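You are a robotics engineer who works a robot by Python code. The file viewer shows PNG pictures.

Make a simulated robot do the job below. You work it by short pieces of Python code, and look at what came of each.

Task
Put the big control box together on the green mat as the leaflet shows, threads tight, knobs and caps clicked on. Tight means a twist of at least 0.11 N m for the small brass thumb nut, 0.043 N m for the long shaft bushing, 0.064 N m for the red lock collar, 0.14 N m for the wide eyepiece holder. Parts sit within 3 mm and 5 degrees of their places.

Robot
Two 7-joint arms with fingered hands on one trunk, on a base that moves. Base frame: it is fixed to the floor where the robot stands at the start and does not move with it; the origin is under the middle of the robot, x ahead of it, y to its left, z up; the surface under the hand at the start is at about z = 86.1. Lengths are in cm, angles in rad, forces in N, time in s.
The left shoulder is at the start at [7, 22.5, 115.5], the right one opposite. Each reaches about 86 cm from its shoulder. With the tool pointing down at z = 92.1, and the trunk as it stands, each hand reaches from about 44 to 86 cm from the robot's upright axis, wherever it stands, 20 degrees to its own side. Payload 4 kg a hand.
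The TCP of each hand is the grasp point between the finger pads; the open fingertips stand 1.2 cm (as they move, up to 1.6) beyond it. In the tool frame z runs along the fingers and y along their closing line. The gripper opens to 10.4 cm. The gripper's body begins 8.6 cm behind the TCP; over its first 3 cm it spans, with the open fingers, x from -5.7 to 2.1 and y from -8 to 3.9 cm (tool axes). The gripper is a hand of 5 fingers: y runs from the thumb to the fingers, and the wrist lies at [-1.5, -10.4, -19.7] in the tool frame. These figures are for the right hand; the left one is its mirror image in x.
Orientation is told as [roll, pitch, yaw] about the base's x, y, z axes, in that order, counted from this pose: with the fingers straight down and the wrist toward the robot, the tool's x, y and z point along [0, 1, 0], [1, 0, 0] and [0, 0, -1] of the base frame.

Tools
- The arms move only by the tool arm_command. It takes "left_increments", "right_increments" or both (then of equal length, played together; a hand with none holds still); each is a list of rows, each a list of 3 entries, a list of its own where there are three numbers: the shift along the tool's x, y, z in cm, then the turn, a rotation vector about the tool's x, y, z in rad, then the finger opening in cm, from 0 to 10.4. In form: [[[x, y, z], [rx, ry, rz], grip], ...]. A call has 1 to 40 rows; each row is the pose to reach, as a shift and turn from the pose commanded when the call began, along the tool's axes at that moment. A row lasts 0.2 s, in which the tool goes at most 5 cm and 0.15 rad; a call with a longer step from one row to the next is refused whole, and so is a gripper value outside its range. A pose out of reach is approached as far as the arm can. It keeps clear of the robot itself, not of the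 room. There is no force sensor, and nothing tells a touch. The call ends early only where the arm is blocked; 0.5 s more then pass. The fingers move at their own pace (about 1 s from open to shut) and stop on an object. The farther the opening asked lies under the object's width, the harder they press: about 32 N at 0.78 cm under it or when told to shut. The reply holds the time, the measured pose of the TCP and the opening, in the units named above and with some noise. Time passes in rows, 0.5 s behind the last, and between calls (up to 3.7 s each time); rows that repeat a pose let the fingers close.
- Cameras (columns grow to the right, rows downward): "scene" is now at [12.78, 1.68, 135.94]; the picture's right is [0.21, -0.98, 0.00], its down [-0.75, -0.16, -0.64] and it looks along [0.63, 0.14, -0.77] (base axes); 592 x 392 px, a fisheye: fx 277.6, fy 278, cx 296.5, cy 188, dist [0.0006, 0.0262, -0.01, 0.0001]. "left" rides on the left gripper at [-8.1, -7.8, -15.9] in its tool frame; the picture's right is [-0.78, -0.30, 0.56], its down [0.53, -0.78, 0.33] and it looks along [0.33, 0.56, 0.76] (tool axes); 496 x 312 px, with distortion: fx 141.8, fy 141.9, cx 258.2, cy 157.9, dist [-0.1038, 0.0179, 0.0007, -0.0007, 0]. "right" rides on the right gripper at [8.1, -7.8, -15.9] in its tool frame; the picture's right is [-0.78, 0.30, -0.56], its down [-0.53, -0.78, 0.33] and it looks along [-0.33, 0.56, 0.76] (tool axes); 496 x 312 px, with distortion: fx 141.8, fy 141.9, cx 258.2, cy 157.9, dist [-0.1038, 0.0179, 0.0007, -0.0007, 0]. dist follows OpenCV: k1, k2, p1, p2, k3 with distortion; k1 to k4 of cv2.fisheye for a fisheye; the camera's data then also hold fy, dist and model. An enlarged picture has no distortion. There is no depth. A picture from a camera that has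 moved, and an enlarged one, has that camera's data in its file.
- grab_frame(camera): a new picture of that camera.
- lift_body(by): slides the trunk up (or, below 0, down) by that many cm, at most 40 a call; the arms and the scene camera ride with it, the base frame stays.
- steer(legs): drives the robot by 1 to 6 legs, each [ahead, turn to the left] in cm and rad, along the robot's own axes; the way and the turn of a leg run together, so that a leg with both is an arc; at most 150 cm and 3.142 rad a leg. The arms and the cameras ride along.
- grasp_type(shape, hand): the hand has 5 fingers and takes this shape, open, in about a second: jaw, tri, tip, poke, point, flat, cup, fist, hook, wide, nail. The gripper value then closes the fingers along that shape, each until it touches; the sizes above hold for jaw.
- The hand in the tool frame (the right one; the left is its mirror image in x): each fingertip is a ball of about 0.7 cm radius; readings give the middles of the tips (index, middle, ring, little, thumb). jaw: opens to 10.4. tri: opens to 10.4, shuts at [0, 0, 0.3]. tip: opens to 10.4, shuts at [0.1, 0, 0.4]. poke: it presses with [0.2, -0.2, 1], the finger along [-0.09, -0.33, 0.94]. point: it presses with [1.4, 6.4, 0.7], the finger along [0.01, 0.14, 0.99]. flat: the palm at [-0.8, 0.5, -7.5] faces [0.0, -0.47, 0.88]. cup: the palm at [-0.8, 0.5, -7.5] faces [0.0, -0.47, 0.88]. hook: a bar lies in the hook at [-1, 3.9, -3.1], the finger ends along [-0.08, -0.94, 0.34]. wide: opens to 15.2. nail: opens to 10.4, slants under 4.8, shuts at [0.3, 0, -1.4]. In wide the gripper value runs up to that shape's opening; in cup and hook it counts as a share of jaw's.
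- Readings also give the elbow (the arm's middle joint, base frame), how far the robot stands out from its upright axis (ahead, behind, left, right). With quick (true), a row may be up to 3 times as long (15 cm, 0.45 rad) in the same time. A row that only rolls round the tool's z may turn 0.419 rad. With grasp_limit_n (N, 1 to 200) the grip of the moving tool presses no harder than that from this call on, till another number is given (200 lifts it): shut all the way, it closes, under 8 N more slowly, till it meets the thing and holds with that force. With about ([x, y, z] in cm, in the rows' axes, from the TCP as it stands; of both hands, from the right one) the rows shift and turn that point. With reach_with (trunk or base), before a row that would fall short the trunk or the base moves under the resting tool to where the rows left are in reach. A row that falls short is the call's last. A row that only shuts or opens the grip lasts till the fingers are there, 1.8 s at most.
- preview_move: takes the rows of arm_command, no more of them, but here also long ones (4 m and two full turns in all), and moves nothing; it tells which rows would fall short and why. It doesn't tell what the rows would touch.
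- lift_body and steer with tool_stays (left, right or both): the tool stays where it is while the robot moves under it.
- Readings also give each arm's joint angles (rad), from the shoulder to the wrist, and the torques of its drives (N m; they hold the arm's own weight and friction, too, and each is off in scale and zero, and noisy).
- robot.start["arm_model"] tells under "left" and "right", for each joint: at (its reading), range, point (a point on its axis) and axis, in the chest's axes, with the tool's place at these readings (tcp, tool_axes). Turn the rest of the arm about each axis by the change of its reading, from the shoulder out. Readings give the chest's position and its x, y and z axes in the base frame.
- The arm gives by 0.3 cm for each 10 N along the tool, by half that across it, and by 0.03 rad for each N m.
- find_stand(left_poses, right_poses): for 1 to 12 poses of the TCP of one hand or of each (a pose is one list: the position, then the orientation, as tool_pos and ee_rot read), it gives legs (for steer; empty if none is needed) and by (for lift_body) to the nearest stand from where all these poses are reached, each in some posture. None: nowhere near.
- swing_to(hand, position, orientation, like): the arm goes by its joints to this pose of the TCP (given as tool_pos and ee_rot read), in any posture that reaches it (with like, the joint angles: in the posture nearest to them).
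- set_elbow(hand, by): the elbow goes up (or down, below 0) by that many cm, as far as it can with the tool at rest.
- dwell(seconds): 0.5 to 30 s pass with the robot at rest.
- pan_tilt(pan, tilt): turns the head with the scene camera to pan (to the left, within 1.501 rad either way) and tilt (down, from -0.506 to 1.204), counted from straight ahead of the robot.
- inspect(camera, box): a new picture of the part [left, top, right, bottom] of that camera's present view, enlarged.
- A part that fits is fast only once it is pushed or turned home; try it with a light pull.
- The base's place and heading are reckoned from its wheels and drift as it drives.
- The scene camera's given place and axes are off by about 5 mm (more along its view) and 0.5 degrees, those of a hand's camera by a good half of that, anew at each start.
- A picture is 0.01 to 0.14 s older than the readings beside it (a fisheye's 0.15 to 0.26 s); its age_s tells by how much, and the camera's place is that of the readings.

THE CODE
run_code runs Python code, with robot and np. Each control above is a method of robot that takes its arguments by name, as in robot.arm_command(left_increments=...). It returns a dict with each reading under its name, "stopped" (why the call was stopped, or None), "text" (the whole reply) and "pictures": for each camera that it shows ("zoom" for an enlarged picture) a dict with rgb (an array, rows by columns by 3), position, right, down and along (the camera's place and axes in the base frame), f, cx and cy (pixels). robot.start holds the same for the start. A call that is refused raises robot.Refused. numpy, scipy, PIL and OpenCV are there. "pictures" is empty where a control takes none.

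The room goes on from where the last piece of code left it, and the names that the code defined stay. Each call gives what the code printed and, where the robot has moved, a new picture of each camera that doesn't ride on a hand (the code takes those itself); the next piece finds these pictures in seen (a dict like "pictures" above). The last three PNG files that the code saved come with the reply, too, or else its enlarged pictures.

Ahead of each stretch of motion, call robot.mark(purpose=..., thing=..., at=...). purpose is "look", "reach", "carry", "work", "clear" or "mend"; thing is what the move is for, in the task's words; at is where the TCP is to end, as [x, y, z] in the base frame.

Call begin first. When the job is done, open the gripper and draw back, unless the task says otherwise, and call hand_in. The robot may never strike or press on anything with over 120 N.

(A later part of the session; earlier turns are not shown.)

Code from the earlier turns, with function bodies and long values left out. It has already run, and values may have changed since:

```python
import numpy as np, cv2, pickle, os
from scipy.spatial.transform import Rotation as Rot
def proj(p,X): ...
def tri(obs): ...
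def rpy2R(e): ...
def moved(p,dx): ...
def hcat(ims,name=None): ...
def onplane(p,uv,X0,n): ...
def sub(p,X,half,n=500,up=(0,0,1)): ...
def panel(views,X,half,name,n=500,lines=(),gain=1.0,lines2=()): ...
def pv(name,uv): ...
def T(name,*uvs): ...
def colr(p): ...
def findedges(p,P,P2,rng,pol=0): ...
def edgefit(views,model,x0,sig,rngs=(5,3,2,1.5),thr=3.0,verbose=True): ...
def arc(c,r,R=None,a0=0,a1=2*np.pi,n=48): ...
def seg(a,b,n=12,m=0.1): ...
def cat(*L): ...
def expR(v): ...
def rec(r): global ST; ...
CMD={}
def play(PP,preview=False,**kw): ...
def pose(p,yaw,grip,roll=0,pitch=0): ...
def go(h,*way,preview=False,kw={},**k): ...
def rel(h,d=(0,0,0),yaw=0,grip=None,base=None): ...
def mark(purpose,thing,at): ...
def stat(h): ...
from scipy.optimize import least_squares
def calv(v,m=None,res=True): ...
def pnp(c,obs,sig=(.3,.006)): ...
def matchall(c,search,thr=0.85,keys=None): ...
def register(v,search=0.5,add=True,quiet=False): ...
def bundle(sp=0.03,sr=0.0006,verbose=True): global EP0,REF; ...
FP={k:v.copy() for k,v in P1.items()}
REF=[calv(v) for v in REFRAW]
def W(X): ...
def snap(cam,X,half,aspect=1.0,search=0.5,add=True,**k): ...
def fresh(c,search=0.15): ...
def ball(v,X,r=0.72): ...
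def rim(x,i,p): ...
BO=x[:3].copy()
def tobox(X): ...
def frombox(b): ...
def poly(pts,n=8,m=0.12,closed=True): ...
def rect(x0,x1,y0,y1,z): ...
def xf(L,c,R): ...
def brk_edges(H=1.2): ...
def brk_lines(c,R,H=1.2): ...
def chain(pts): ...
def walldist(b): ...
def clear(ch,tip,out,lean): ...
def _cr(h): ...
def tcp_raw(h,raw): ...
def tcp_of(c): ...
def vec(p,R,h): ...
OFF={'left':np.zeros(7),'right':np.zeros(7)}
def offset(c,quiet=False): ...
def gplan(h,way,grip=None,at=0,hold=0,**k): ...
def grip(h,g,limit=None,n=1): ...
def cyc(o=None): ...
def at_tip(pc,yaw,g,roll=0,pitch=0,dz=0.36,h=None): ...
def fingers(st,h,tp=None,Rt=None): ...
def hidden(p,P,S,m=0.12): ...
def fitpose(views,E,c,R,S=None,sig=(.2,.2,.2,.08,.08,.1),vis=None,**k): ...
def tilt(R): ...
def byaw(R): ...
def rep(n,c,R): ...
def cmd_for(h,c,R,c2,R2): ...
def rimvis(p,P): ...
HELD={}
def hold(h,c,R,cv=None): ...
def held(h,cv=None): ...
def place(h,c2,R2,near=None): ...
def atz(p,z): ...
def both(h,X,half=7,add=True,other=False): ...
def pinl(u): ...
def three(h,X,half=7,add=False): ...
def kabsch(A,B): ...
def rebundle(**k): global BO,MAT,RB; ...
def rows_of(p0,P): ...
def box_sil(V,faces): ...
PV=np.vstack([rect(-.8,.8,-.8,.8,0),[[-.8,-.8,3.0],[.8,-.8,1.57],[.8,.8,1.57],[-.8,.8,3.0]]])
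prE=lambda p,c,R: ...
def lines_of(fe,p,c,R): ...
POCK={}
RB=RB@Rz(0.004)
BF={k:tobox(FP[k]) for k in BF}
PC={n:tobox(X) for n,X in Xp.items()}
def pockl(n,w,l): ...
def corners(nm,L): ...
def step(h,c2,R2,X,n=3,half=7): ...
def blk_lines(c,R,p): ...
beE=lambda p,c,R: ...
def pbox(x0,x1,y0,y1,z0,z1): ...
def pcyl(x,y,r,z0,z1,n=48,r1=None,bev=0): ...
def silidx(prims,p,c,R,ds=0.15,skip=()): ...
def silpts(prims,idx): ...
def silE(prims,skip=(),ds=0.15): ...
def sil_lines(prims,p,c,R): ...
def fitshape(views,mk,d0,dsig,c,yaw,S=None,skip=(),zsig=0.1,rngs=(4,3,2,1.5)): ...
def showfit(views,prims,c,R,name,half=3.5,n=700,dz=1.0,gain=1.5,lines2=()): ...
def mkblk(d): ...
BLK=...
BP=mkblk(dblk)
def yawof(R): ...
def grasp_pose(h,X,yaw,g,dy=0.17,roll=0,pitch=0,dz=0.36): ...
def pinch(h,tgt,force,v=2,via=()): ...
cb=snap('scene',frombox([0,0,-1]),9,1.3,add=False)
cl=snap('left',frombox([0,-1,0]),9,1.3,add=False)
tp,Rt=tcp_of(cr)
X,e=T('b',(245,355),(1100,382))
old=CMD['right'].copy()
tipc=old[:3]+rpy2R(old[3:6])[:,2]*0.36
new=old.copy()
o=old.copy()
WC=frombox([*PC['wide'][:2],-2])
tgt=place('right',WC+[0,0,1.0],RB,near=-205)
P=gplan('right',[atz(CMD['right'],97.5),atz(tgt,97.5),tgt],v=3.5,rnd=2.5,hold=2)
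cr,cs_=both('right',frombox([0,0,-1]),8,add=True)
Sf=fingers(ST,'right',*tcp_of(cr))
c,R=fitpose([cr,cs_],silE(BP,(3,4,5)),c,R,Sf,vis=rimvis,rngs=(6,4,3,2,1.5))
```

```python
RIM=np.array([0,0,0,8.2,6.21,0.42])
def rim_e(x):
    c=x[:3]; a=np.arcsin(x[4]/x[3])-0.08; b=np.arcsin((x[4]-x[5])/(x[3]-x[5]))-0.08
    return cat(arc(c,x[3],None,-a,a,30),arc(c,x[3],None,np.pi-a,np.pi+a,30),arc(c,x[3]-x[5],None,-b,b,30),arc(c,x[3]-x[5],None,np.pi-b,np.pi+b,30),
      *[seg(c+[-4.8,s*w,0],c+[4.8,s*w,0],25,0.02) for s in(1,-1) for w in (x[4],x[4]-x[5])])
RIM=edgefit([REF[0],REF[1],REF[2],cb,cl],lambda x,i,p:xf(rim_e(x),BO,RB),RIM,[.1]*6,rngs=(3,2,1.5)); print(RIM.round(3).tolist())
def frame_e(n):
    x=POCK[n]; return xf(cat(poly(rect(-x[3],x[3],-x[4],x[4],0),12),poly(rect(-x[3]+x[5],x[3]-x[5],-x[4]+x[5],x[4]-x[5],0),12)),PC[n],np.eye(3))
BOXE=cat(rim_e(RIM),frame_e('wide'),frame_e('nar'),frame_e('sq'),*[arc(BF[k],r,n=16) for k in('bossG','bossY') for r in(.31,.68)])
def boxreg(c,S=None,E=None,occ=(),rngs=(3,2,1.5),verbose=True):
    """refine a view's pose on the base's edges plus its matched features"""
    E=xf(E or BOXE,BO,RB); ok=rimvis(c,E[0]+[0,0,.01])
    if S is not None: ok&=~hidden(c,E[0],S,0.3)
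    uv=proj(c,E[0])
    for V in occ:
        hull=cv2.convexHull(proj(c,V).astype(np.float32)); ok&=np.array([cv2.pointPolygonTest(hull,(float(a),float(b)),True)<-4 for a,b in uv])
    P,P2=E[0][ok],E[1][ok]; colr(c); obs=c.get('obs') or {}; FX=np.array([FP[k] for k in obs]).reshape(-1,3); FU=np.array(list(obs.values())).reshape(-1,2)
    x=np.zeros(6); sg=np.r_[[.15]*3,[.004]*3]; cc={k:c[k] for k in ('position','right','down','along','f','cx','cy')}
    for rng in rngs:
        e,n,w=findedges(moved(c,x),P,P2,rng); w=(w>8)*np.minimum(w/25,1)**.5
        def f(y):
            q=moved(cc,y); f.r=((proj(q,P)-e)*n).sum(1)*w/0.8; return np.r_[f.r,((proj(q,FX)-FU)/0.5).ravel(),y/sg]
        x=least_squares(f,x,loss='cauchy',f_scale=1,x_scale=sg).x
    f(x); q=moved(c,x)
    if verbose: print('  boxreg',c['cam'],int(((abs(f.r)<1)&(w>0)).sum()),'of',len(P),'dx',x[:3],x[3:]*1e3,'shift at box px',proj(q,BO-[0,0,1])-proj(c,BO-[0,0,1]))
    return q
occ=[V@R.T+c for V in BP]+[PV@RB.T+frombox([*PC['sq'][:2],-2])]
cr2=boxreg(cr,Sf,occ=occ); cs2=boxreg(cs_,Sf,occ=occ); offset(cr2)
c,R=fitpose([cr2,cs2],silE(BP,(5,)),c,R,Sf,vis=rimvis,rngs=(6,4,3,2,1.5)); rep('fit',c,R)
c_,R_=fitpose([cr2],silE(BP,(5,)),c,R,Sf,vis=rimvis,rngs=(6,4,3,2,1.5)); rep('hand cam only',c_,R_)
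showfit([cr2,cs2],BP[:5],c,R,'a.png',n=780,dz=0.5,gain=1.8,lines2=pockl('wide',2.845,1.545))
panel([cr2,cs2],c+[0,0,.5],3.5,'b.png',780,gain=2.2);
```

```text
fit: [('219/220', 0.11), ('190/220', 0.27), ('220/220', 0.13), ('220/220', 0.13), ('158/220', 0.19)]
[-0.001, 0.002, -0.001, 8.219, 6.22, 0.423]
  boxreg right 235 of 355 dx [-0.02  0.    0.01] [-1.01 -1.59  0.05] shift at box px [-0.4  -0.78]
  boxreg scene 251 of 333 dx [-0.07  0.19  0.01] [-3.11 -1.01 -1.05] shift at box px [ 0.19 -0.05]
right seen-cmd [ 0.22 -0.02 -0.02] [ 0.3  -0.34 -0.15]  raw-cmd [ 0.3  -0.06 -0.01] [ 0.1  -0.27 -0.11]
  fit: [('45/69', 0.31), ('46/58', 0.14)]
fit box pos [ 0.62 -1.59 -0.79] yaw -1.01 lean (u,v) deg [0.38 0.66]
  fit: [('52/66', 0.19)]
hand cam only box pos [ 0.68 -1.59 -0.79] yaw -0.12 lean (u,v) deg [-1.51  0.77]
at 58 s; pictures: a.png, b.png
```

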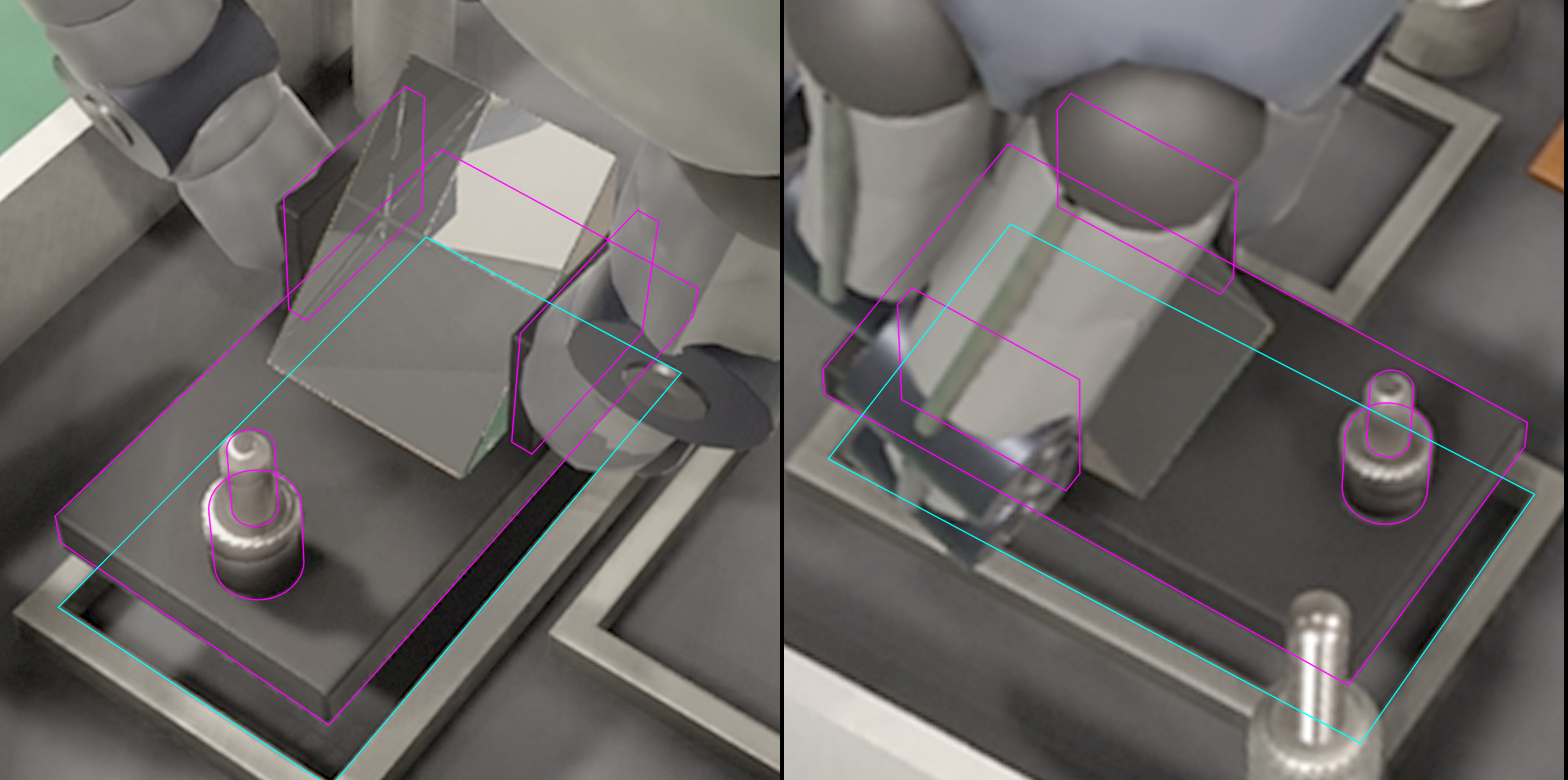

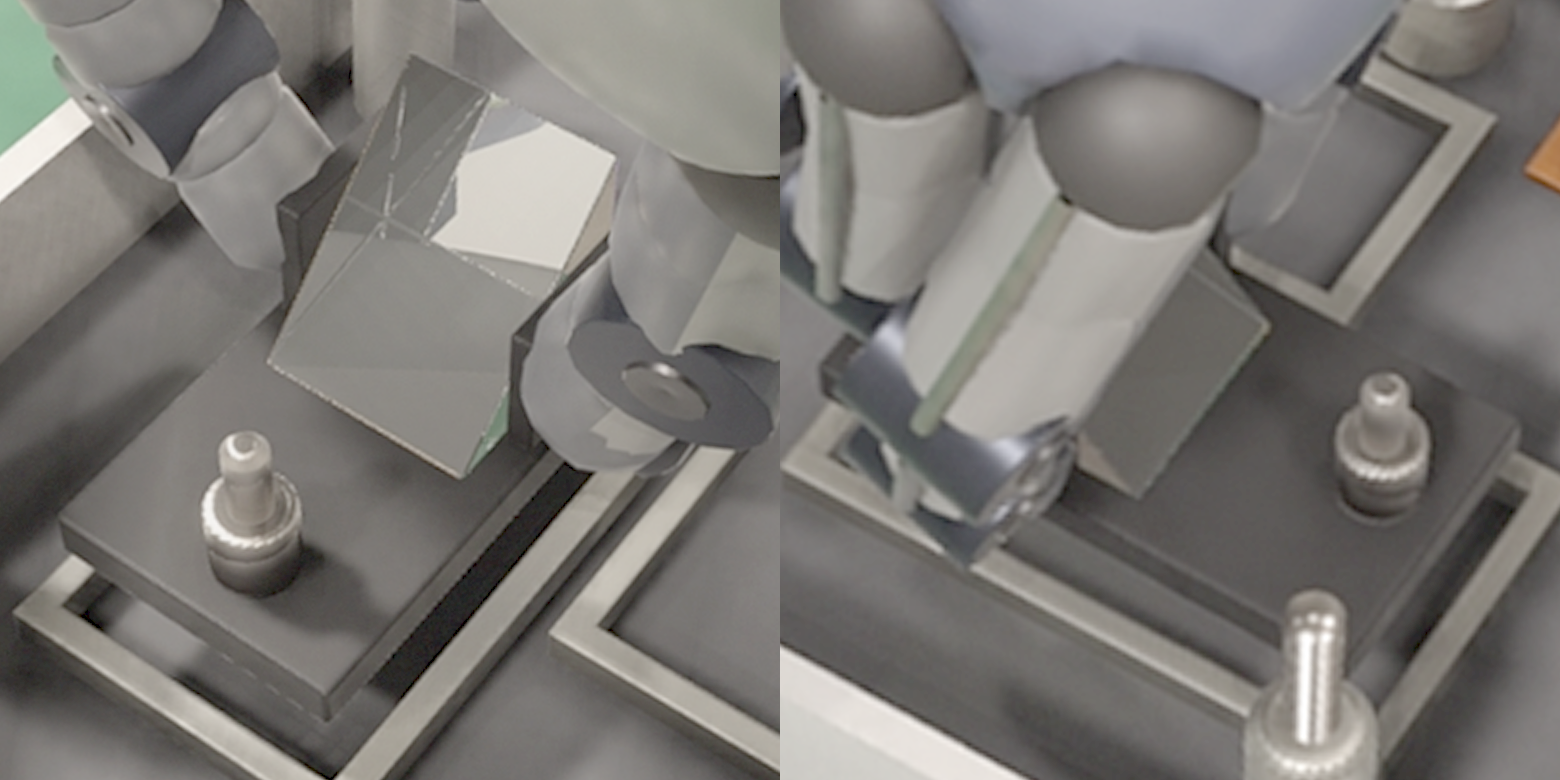

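```python
def fitpts(nm,L,c,R,sig=(.3,.3,.3,.1,.1,.1)):
    O=[(np.array(m,float),)+pv(nm,uv) for m,uv in L]; sig=np.array(sig)
    def f(x): return np.r_[np.concatenate([(proj(v,c+x[:3]+expR(x[3:])@R@m)-q)/v['f']*np.linalg.norm(c-v['position'])/0.02 for m,v,q in O]),x/sig]
    s=least_squares(f,np.zeros(6),x_scale=sig); print('  res mm',(np.linalg.norm(s.fun[:-6].reshape(-1,2),axis=1)*.2).round(1))
    return c+s.x[:3],expR(s.x[3:])@R
c,R=fitpts('b',[((2.8,-1.5,.4),(59,517)),((2.8,-1.5,0),(66,545)),((2.8,1.5,.4),(327,693)),((2.8,1.5,0),(329,721)),((-.255,-1.38,1.9),(277,205)),((-.255,1.16,1.9),(511,337)),((2.1,.2,2),(244,444)),
((2.8,1.5,.4),(1519,421)),((2.8,1.5,0),(1517,450)),((2.8,-1.5,.4),(1344,652)),((-2.8,-1.5,.4),(820,364)),((-2.8,-1.5,0),(821,392)),((2.1,.2,2),(1385,384))],c,R); rep('corners',c,R)
```

```text
res mm [0.2 0.4 0.4 0.2 0.8 1.  0.4 0.3 0.6 1.  0.3 0.1 0.6]
corners box pos [ 0.61 -1.57 -0.79] yaw -1.28 lean (u,v) deg [ 0.61 -0.49]
at 58 s; pictures: none, as the robot has not moved
```

```python
hold('right',frombox([0.62,-1.58,-0.79]),RB@expR(np.radians([0,0.4,-1.1])),cr2)
t=place('right',WC+[0,0,0.52],RB); play({'right':np.array([t]*5)}); stat('right')
def look2(h,X,prims,occ0=(),half=8):
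    a=snap(h,X,half,1.2,add=False); b=snap('scene',X,half+2,1.3,add=False)
    c,R=held(h,a); S=fingers(ST,h,*tcp_of(a)); occ=[V@R.T+c for V in prims]+list(occ0)
    a=boxreg(a,S,occ=occ); b=boxreg(b,S,occ=occ); offset(a); c,R=held(h,a); rep('pred',c,R)
    return a,b,c,R,S
OCC=[PV@RB.T+frombox([*PC['sq'][:2],-2])]
cr,cs_,c,R,Sf=look2('right',frombox([0,0,-1]),BP,OCC)
c,R=fitpose([cr,cs_],silE(BP,(5,)),c,R,Sf,vis=rimvis,rngs=(3,2,1.5)); rep('fit',c,R)
showfit([cr,cs_],BP[:5],c,R,'a.png',n=780,dz=0.5,gain=1.8,lines2=pockl('wide',2.845,1.545))
panel([cr,cs_],c+[0,0,.5],3.5,'b.png',780,gain=2.2);
```

```text
right t 58.8 pos [45.91, 8.73, 90.52] rot [-0.161, 0.0, 2.696] gap 2.39 | cmd [45.81  8.65 90.43] [  -9.2    0.1 -205.7] 0.0
   q [1.957, 0.401, -2.269, 1.709, -0.433, 0.881, 1.253] tips [[0.02, 1.79, 0.43], [-0.92, -0.2, -5.92], [-2.49, -0.38, -6.56], [-3.61, -0.54, -6.96], [0.06, -2.0, 0.21]] chest [3.06, 0.39, 115.43]
right 7 features 7 near; dx [-0.23  0.12 -0.1 ] mrad [-1.  -0.  -0.7] median px 0.31
too few 2
  boxreg right 243 of 358 dx [ 0.02 -0.02  0.04] [-0.93  0.84 -0.14] shift at box px [-0.35 -0.63]
  boxreg scene 231 of 336 dx [ 0.01 -0.02 -0.01] [-1.59 -0.12 -0.43] shift at box px [-3.22  0.02]
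right seen-cmd [0.27 0.03 0.  ] [ 0.03 -0.07  0.04]  raw-cmd [ 0.48 -0.04  0.09] [-0.09 -0.08  0.09]
pred box pos [ 0.64 -1.58 -1.46] yaw 0.18 lean (u,v) deg [ 0.27 -0.27]
  fit: [('55/58', 0.14), ('28/59', 0.54)]
fit box pos [ 0.68 -1.58 -1.45] yaw 0.45 lean (u,v) deg [-0.03 -0.41]
at 59 s; pictures: scene, a.png, b.png
```

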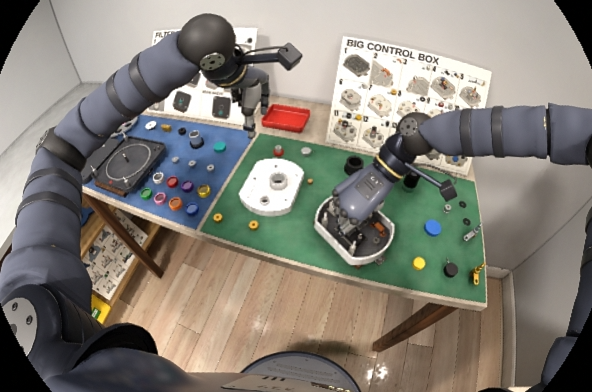

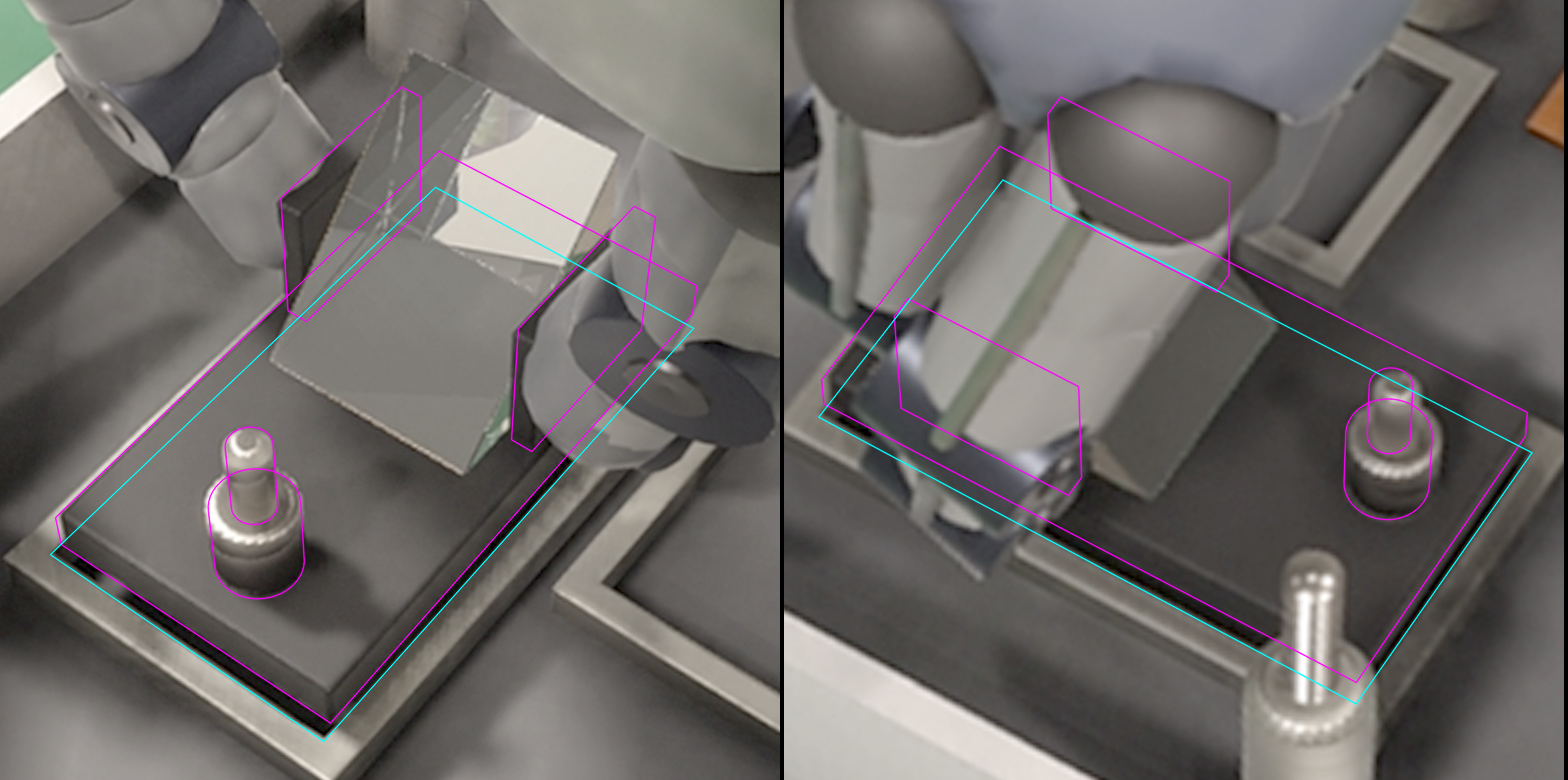

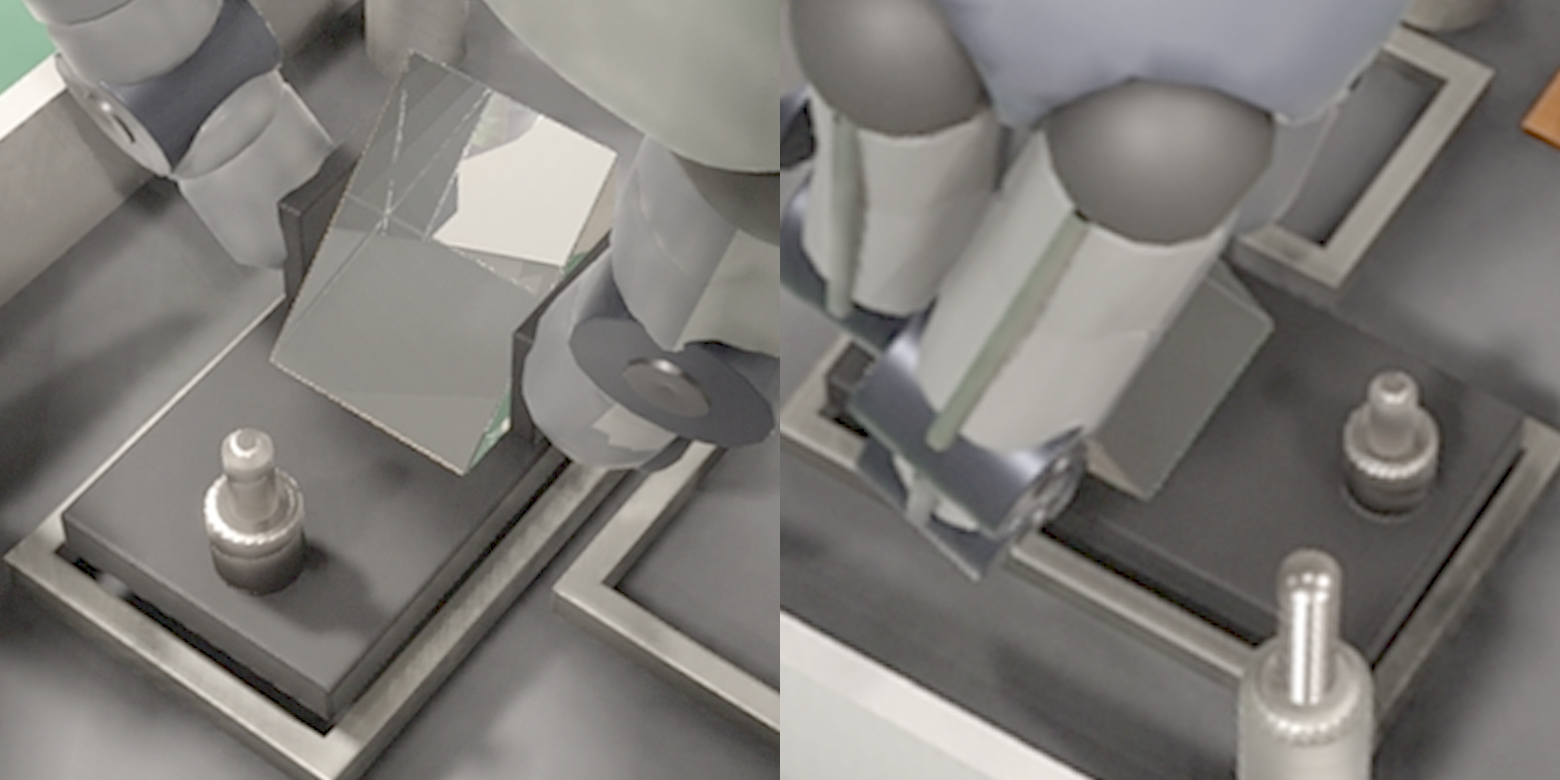

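```python
hold('right',frombox([0.685,-1.58,-1.455]),RB@expR(np.radians([0.3,0.1,0.25])),cr)
t1=place('right',WC+[0,0,0.47],RB); t2=place('right',WC+[0,0,0.18],RB)
play({'right':np.array([t1,t2,t2,t2,t2])}); stat('right')
cr,cs_,c,R,Sf=look2('right',frombox([0,0,-1]),BP,OCC)
showfit([cr,cs_],BP[:5],c,R,'a.png',n=780,dz=0.5,gain=2.0)
```

```text
right t 59.9 pos [45.83, 8.65, 90.22] rot [-0.159, -0.003, 2.687] gap 2.4 | cmd [45.78  8.64 90.06] [  -9.1   -0.2 -206. ] 0.0
   q [1.951, 0.401, -2.271, 1.709, -0.431, 0.878, 1.257] tips [[0.02, 1.79, 0.43], [-0.92, -0.2, -5.92], [-2.49, -0.38, -6.56], [-3.61, -0.54, -6.96], [-0.08, -1.87, 0.16]] chest [3.01, 0.36, 115.43]
right 5 features 5 near; dx [-0.08  0.06 -0.08] mrad [ 0.7  1.7 -0.9] median px 0.27
too few 2
  boxreg right 230 of 349 dx [-0.02 -0.02  0.02] [-0.73 -1.57  0.09] shift at box px [-0.26 -0.85]
  boxreg scene 226 of 329 dx [ 0.03  0.01 -0.02] [-1.66 -0.18 -0.65] shift at box px [-2.83  0.43]
right seen-cmd [ 0.2  -0.02  0.15] [ 0.02 -0.1  -0.1 ]  raw-cmd [ 0.28 -0.06  0.22] [ 0.01 -0.09 -0.05]
pred box pos [ 0.78 -1.67 -1.67] yaw -0.13 lean (u,v) deg [0.01 0.02]
at 60 s; pictures: scene, a.png
```

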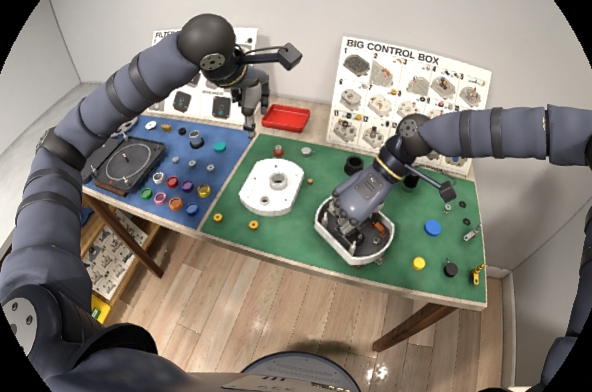

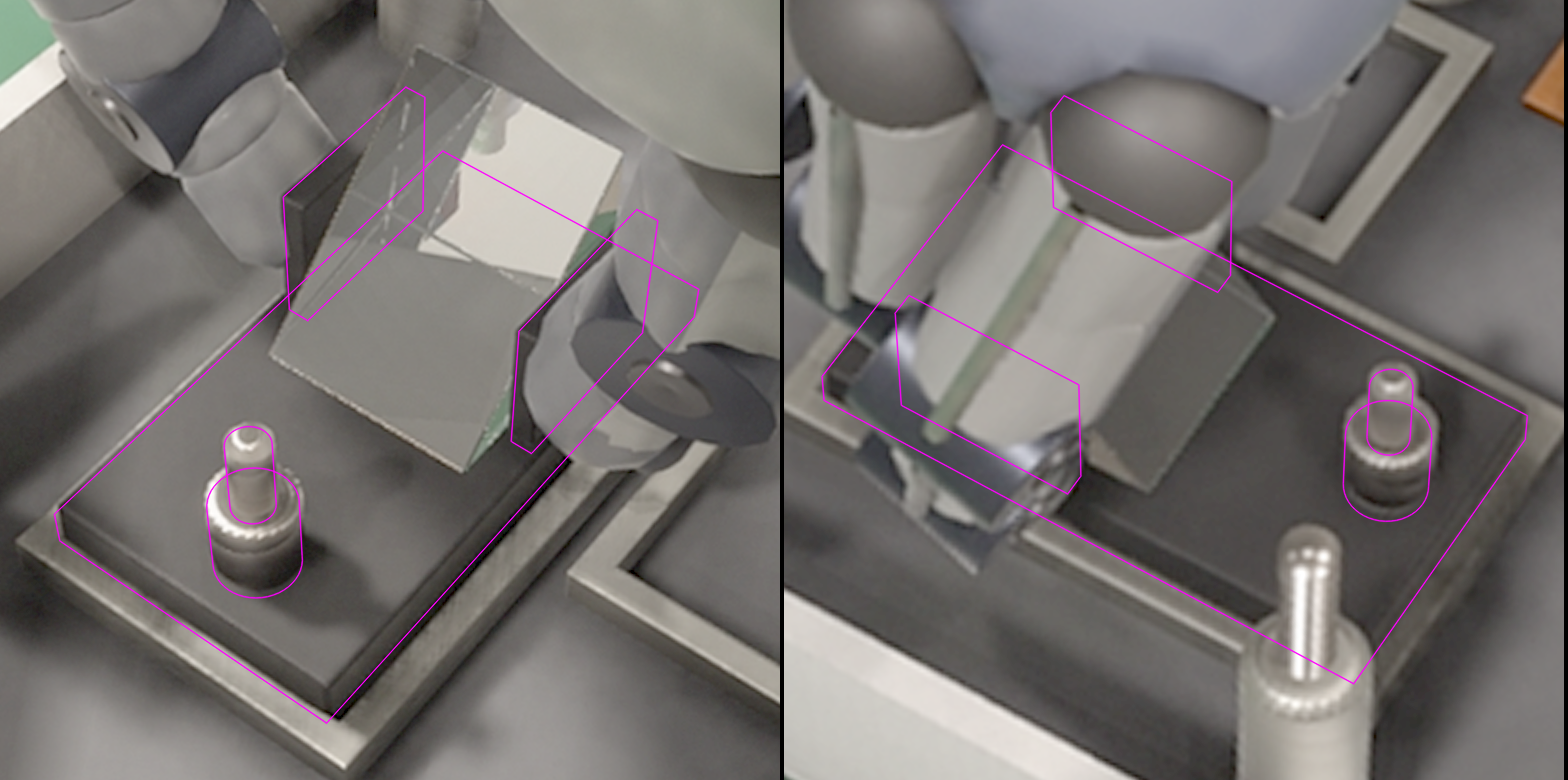

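```python
c_,R_=fitpose([cr,cs_],silE(BP,(5,)),c,R,Sf,vis=rimvis,rngs=(4,3,2,1.5)); rep('fit',c_,R_)
a=rel('right',RB@[-0.03,0.04,0.14]); b=rel('right',RB@[-0.06,0.08,0.12]); d=rel('right',RB@[-0.05,0.06,-0.02])
play({'right':np.array([a,b,b,d,d,d,d])})
cr,cs_,c,R,Sf=look2('right',frombox([0,0,-1]),BP,OCC)
c_,R_=fitpose([cr,cs_],silE(BP,(5,)),c,R,Sf,vis=rimvis,rngs=(4,3,2,1.5)); rep('fit',c_,R_)
panel([cr,cs_],c+[0,0,.5],3.5,'b.png',780,gain=2.2);
```

```text
fit: [('56/59', 0.12), ('49/58', 0.31)]
fit box pos [ 0.79 -1.66 -1.58] yaw 0.25 lean (u,v) deg [-0.38 -0.25]
right 7 features 7 near; dx [-0.07  0.21  0.07] mrad [-2.8  0.6 -0.1] median px 0.5
too few 2
  boxreg right 234 of 347 dx [ 0.02 -0.05 -0.04] [ 2.36  0.54 -0.05] shift at box px [-0.68 -0.83]
  boxreg scene 228 of 329 dx [ 0.02  0.03 -0.02] [-1.76 -0.13 -0.63] shift at box px [-2.26  0.13]
right seen-cmd [ 0.23 -0.05 -0.07] [ 0.1  -0.06  0.01]  raw-cmd [ 0.3 -0.2 -0.1] [ 0.05 -0.01  0.01]
pred box pos [ 0.74 -1.56 -1.91] yaw -0.03 lean (u,v) deg [-0.08 -0.02]
  fit: [('41/59', 0.15), ('35/57', 0.15)]
fit box pos [ 0.65 -1.55 -1.86] yaw 0.01 lean (u,v) deg [-0.41  1.74]
at 61 s; pictures: scene, b.png
```

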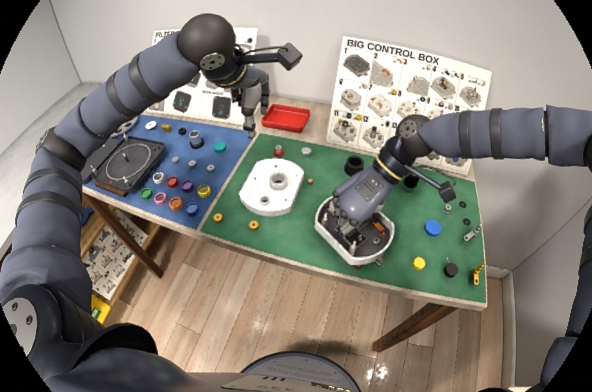

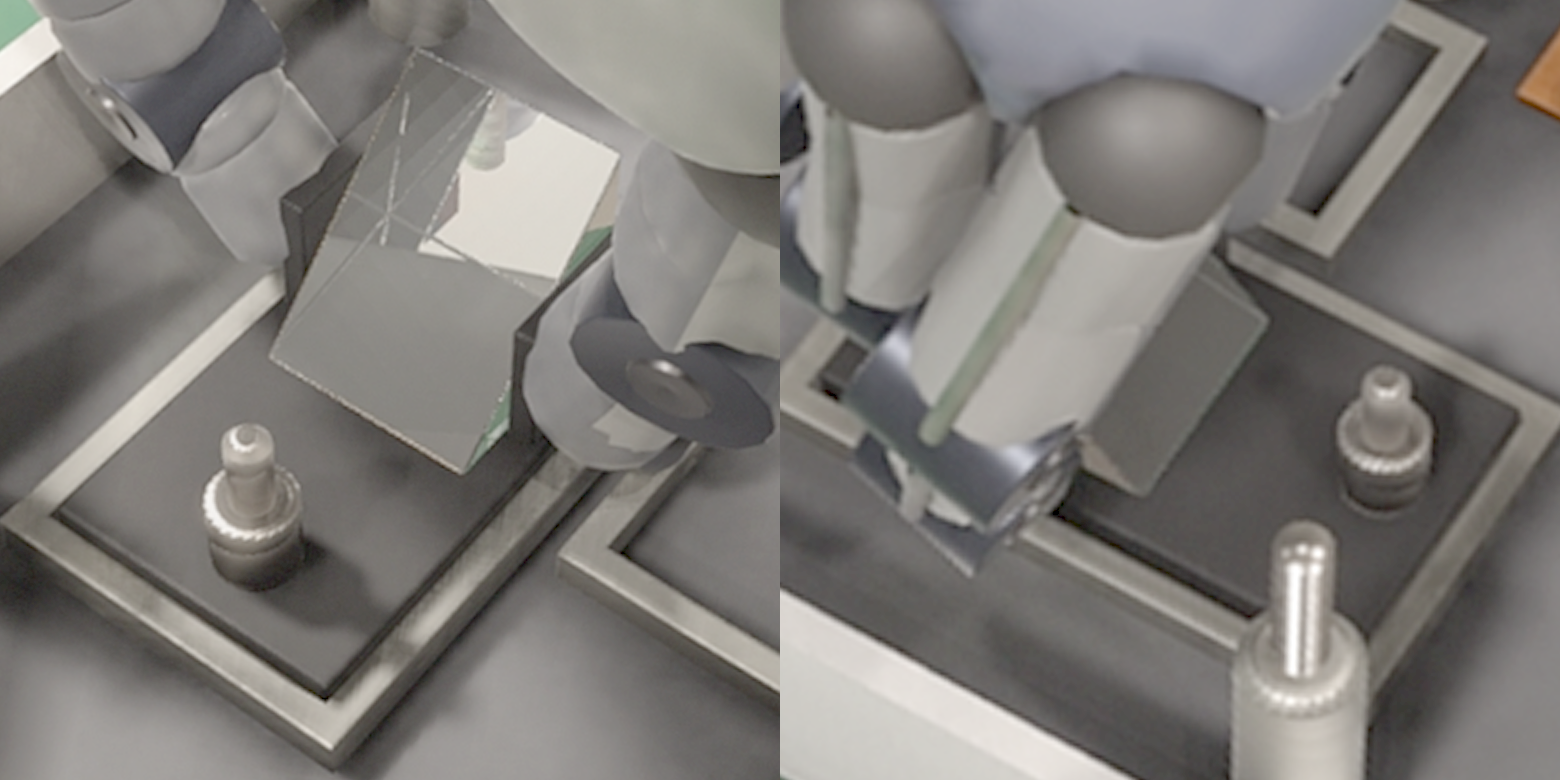

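```python
a=rel('right',RB@[0.02,-0.03,-0.15]); P=np.array([a,a,a]); P[2,6]=3.5
play({'right':P})
yc=[np.array(x) for x in ([69.36,7.86,86.21],[69.36,5.67,86.26],[64.,5.57,86.29],[63.93,7.75,86.26])]
c=W(np.mean(yc,0)); d=W(yc[0])+W(yc[1])-W(yc[2])-W(yc[3]); yw=np.arctan2(d[1],d[0])
def mkyel(d):
    L,Wd,t,xb,r,H,xp=d
    return [pbox(-L,L,-Wd,Wd,0,t),pcyl(xb,0,r,t,H,bev=0.04),pcyl(xp,0,.38,t,1.2),pcyl(xp,0,.19,1.2,2.05,bev=.08)]
c,R,dyel=fitshape(REF,mkyel,[2.7,1.1,.35,-1.33,1.28,1.65,1.9],[.03,.03,.05,.1,.05,.1,.1],np.r_[c[:2],86.15],yw,rngs=(3,2,1.5)); print(c,yawof(R),dyel.round(3).tolist()); YEL=(c,R); YP=mkyel(dyel)
showfit(REF,YP,c,R,'a.png',n=500)
tgt=grasp_pose('right',c+R@[dyel[3],0,6.3],yawof(R)-90,3.5)
mark('clear','black mirror carriage',rel('right',(0,0,7)))
P=gplan('right',[rel('right',(0,0,7.5)),atz(tgt,97),tgt],3.5,v=3.5,rnd=3,hold=2); print(len(P),play({'right':P},preview=True))
mark('reach','lens carriage',rel('right',(0,0,-5),base=tgt))
play({'right':P}); stat('right')
cr=snap('right',[66,7,89],13,1.3); offset(cr); cs_=snap('scene',[58,6,89],15,1.3); cl=snap('left',frombox([0,0,-1]),9,1.3,add=False)
showfit([cs_,cl],BP[:5],WC,RB,'b.png',n=600,gain=1.8)
tp,Rt=tcp_of(cr); tr=tp+np.array(ST['right_fingertips'])@Rt.T
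hcat([panel([v],c+[0,0,2.5],6.5,None,700,lines=sil_lines(YP,v,c,R)+[ball(v,tr[0]),ball(v,tr[4])],gain=1.4) for v in(cr,cs_)],'c.png');
```

```text
fit: [('75/84', 0.22), ('97/100', 0.18), ('87/97', 0.17)]
[66.66  6.85 86.47] 1.7435818407502661 [2.701, 1.095, 0.037, -1.313, 1.287, 1.431, 1.594]
23 every row is in reach
right fingertips at the last pose, as now bent (base frame): [[65.2, 4.3, 92.8], [64.2, 6.9, 98.2], [62.6, 7.2, 99.2], [61.5, 7.3, 99.7], [64.9, 9.2, 92.9]]
right t 67.8 pos [64.95, 6.8, 93.09] rot [-0.006, -0.004, -1.539] gap 3.67 | cmd [65.06  6.68 93.2 ] [ -0.1   0.1 -88.3] 3.5
   q [1.714, -0.033, -2.033, 0.833, -1.48, 1.888, -0.576] tips [[0.0, 2.41, 0.34], [-0.9, -0.35, -4.67], [-2.54, -0.66, -5.53], [-3.73, -0.78, -6.21], [0.01, -2.47, 0.34]] chest [3.03, 0.36, 115.45]
right 10 features 5 near; dx [-0.08  0.02 -0.08] mrad [-2.7  1.2 -0.9] median px 0.56
right seen-cmd [ 0.06 -0.03 -0.12] [-0.26 -0.23  0.02]  raw-cmd [ 0.17 -0.01 -0.08] [-0.18 -0.08  0.07]
scene 29 features 10 near; dx [ 0.05 -0.02 -0.1 ] mrad [-0.4 -0.7 -0.4] median px 0.15
left 8 features 8 near; dx [0.06 0.11 0.02] mrad [ 1.7  0.1 -1.2] median px 0.27
at 68 s; pictures: scene, a.png, b.png, c.png
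```

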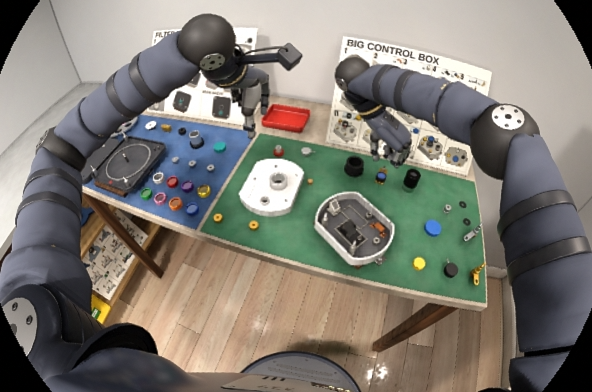

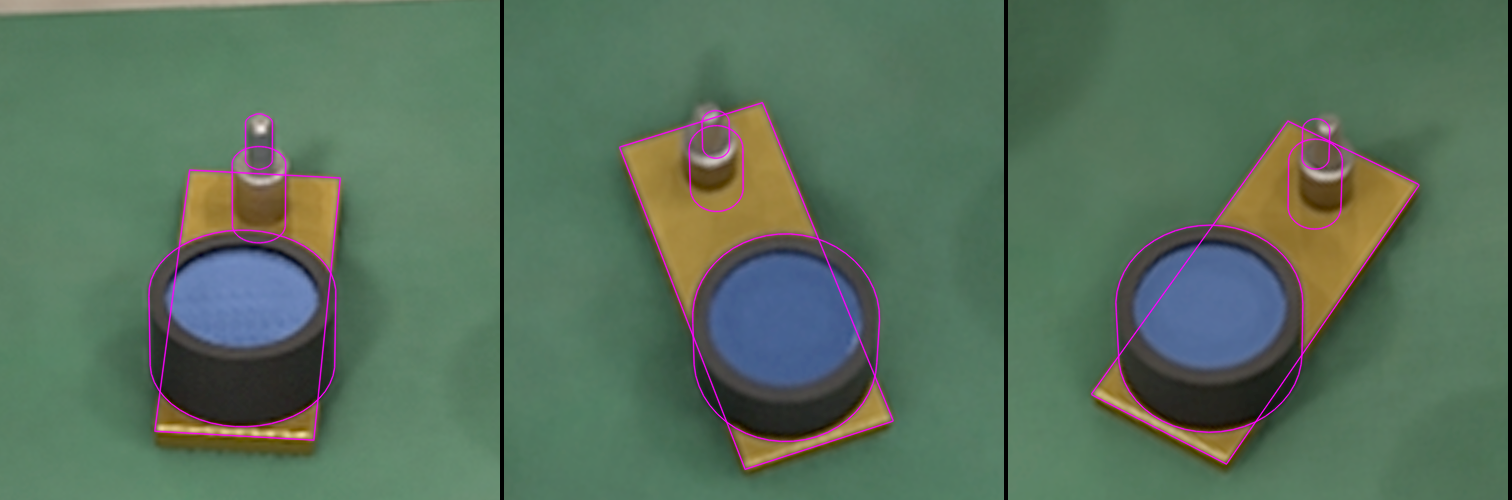

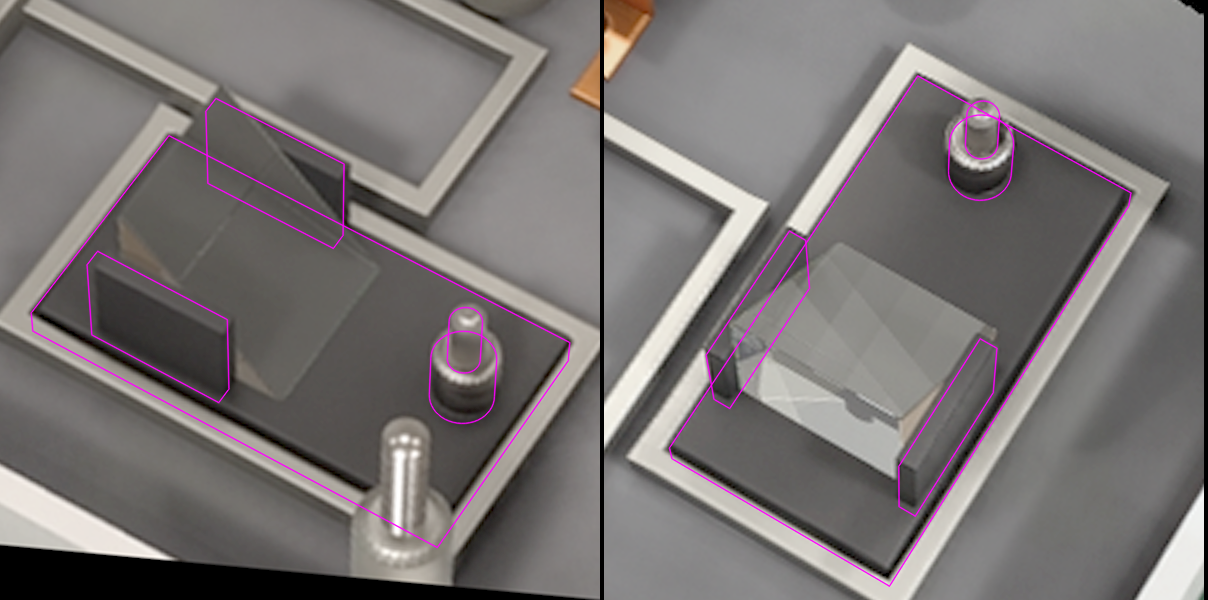

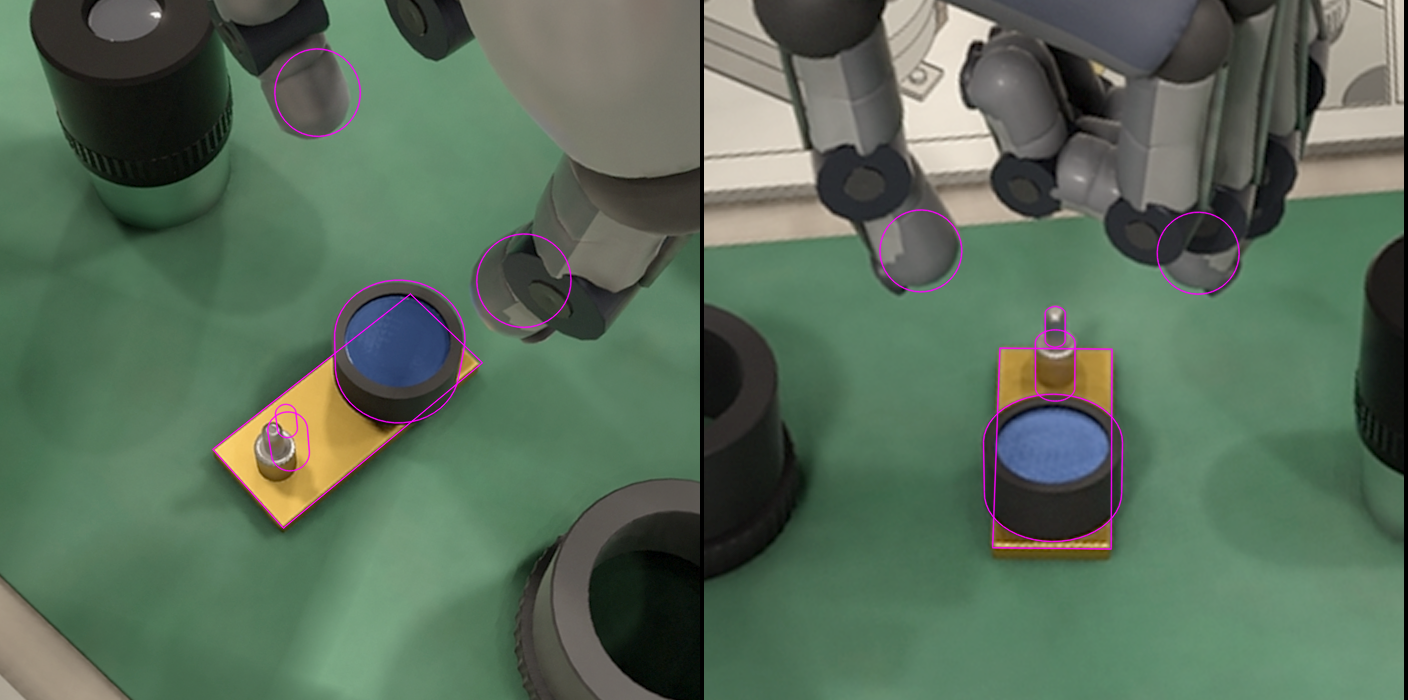

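```python
def mkyel(d):
    L,Wd,xb,r,H,xp,yp,hp=d
    return [pbox(-L,L,-Wd,Wd,.30,.33),pcyl(xb,0,r,.33,H,bev=0.03),pcyl(xp,yp,.38,.33,1.2),pcyl(xp,yp,.19,1.2,hp,bev=.08)]
Sf=fingers(ST,'right',tp,Rt)
c,R,dyel=fitshape([cr,cs_]+REF,mkyel,[2.7,1.1,-1.31,1.28,1.72,1.9,0,2.05],[.02,.02,.05,.03,.1,.02,.02,.1],np.r_[66.66,6.85,86.18],np.radians(1.7),Sf,rngs=(3,2,1.5)); print(c,yawof(R),dyel.round(3).tolist()); YP=mkyel(dyel)
c,R=fitpose([cr],silE(YP),c,R,Sf,sig=(.2,.2,.02,.005,.005,.03),rngs=(3,2,1.5)); print(c,yawof(R)); YEL=(c,R)
pinch('right',grasp_pose('right',c+R@[dyel[2],0,1.25],yawof(R)-90,3.5),15)
cr=snap('right',[65,6,88],12,1.3,add=False); offset(cr); Sf=fingers(ST,'right',*tcp_of(cr))
c,R=fitpose([cr],silE(YP),c,R,Sf,sig=(.2,.2,.02,.005,.005,.05),rngs=(12,9,6,4,3,2,1.5)); hold('right',c,R,cr); print(c,yawof(R))
showfit([cr],YP,c,R,'a.png')
```

```text
fit: [('95/102', 0.21), ('74/79', 0.23), ('68/80', 0.21), ('80/84', 0.17), ('71/75', 0.17)]
[66.65  6.85 86.18] 1.8180329667322546 [2.701, 1.082, -1.258, 1.295, 1.669, 1.943, -0.006, 2.018]
  fit: [('94/99', 0.11)]
[66.65  6.85 86.17] 1.7587331440534317
right t 70.9 pos [65.31, 6.72, 87.85] rot [0.003, 0.004, -1.539] gap 2.05 | cmd [65.28  6.65 87.9 ] [  0.3   0.2 -88.3] 0.0
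   q [1.573, -0.028, -1.93, 0.791, -1.648, 1.868, -0.56] tips [[-0.06, 1.57, 0.42], [-0.92, -0.26, -5.34], [-2.61, -0.69, -6.05], [-3.62, -0.8, -6.57], [-0.03, -1.99, 0.28]] chest [3.03, 0.42, 115.56]
right 3 features 2 near; dx [-0.15  0.05  0.34] mrad [  2.5 -10.3   1.7] median px 0.8
right seen-cmd [0.25 0.02 0.16] [0.47 0.13 0.14]  raw-cmd [ 0.22 -0.05 -0.07] [-0.12  0.01  0.04]
  fit: [('58/77', 0.15)]
[66.68  6.58 85.83] 4.376392637190986
at 71 s; pictures: scene, a.png
```

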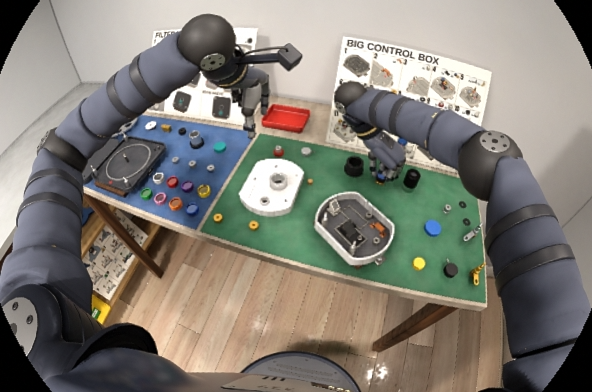

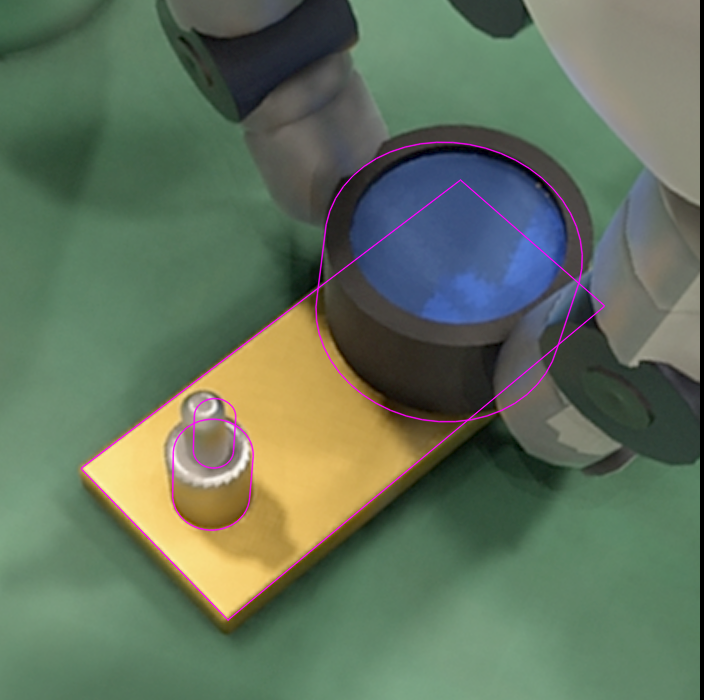

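```python
pc_=panel([cr],c+[0,0,1.0],3.5,'b.png',700)
c,R=fitpts('b',[((2.7,-1.085,.33),(81,467)),((2.7,1.085,.33),(227,620)),((2.7,1.085,0),(228,635)),((1.94,0,2.02),(204,406)),((-1.258,0,1.67),(458,234))],*YEL,sig=(.3,.3,.3,.01,.01,.1)); print(c,yawof(R))
def yelE(p,c,R): return cat(silE(YP)(p,c,R),arc([dyel[2],0,dyel[4]],1.085,n=30))
c,R=fitpose([cr],yelE,c,R,Sf,sig=(.1,.1,.1,.02,.02,.03),rngs=(4,3,2,1.5)); hold('right',c,R,cr); print(c,np.degrees(Rot.from_matrix(R).as_euler('xyz')),HELD['right'][0])
showfit([cr],YP,c,R,'a.png')
```

```text
res mm [0.2 0.1 0.1 0.1 0.1]
[66.73  6.84 86.29] 2.586411564529805
  fit: [('75/102', 0.17)]
[66.75  6.86 86.42] [ 0.85 -0.64  2.9 ] [ 1.2  -0.14  1.67]
at 71 s; pictures: b.png, a.png
```

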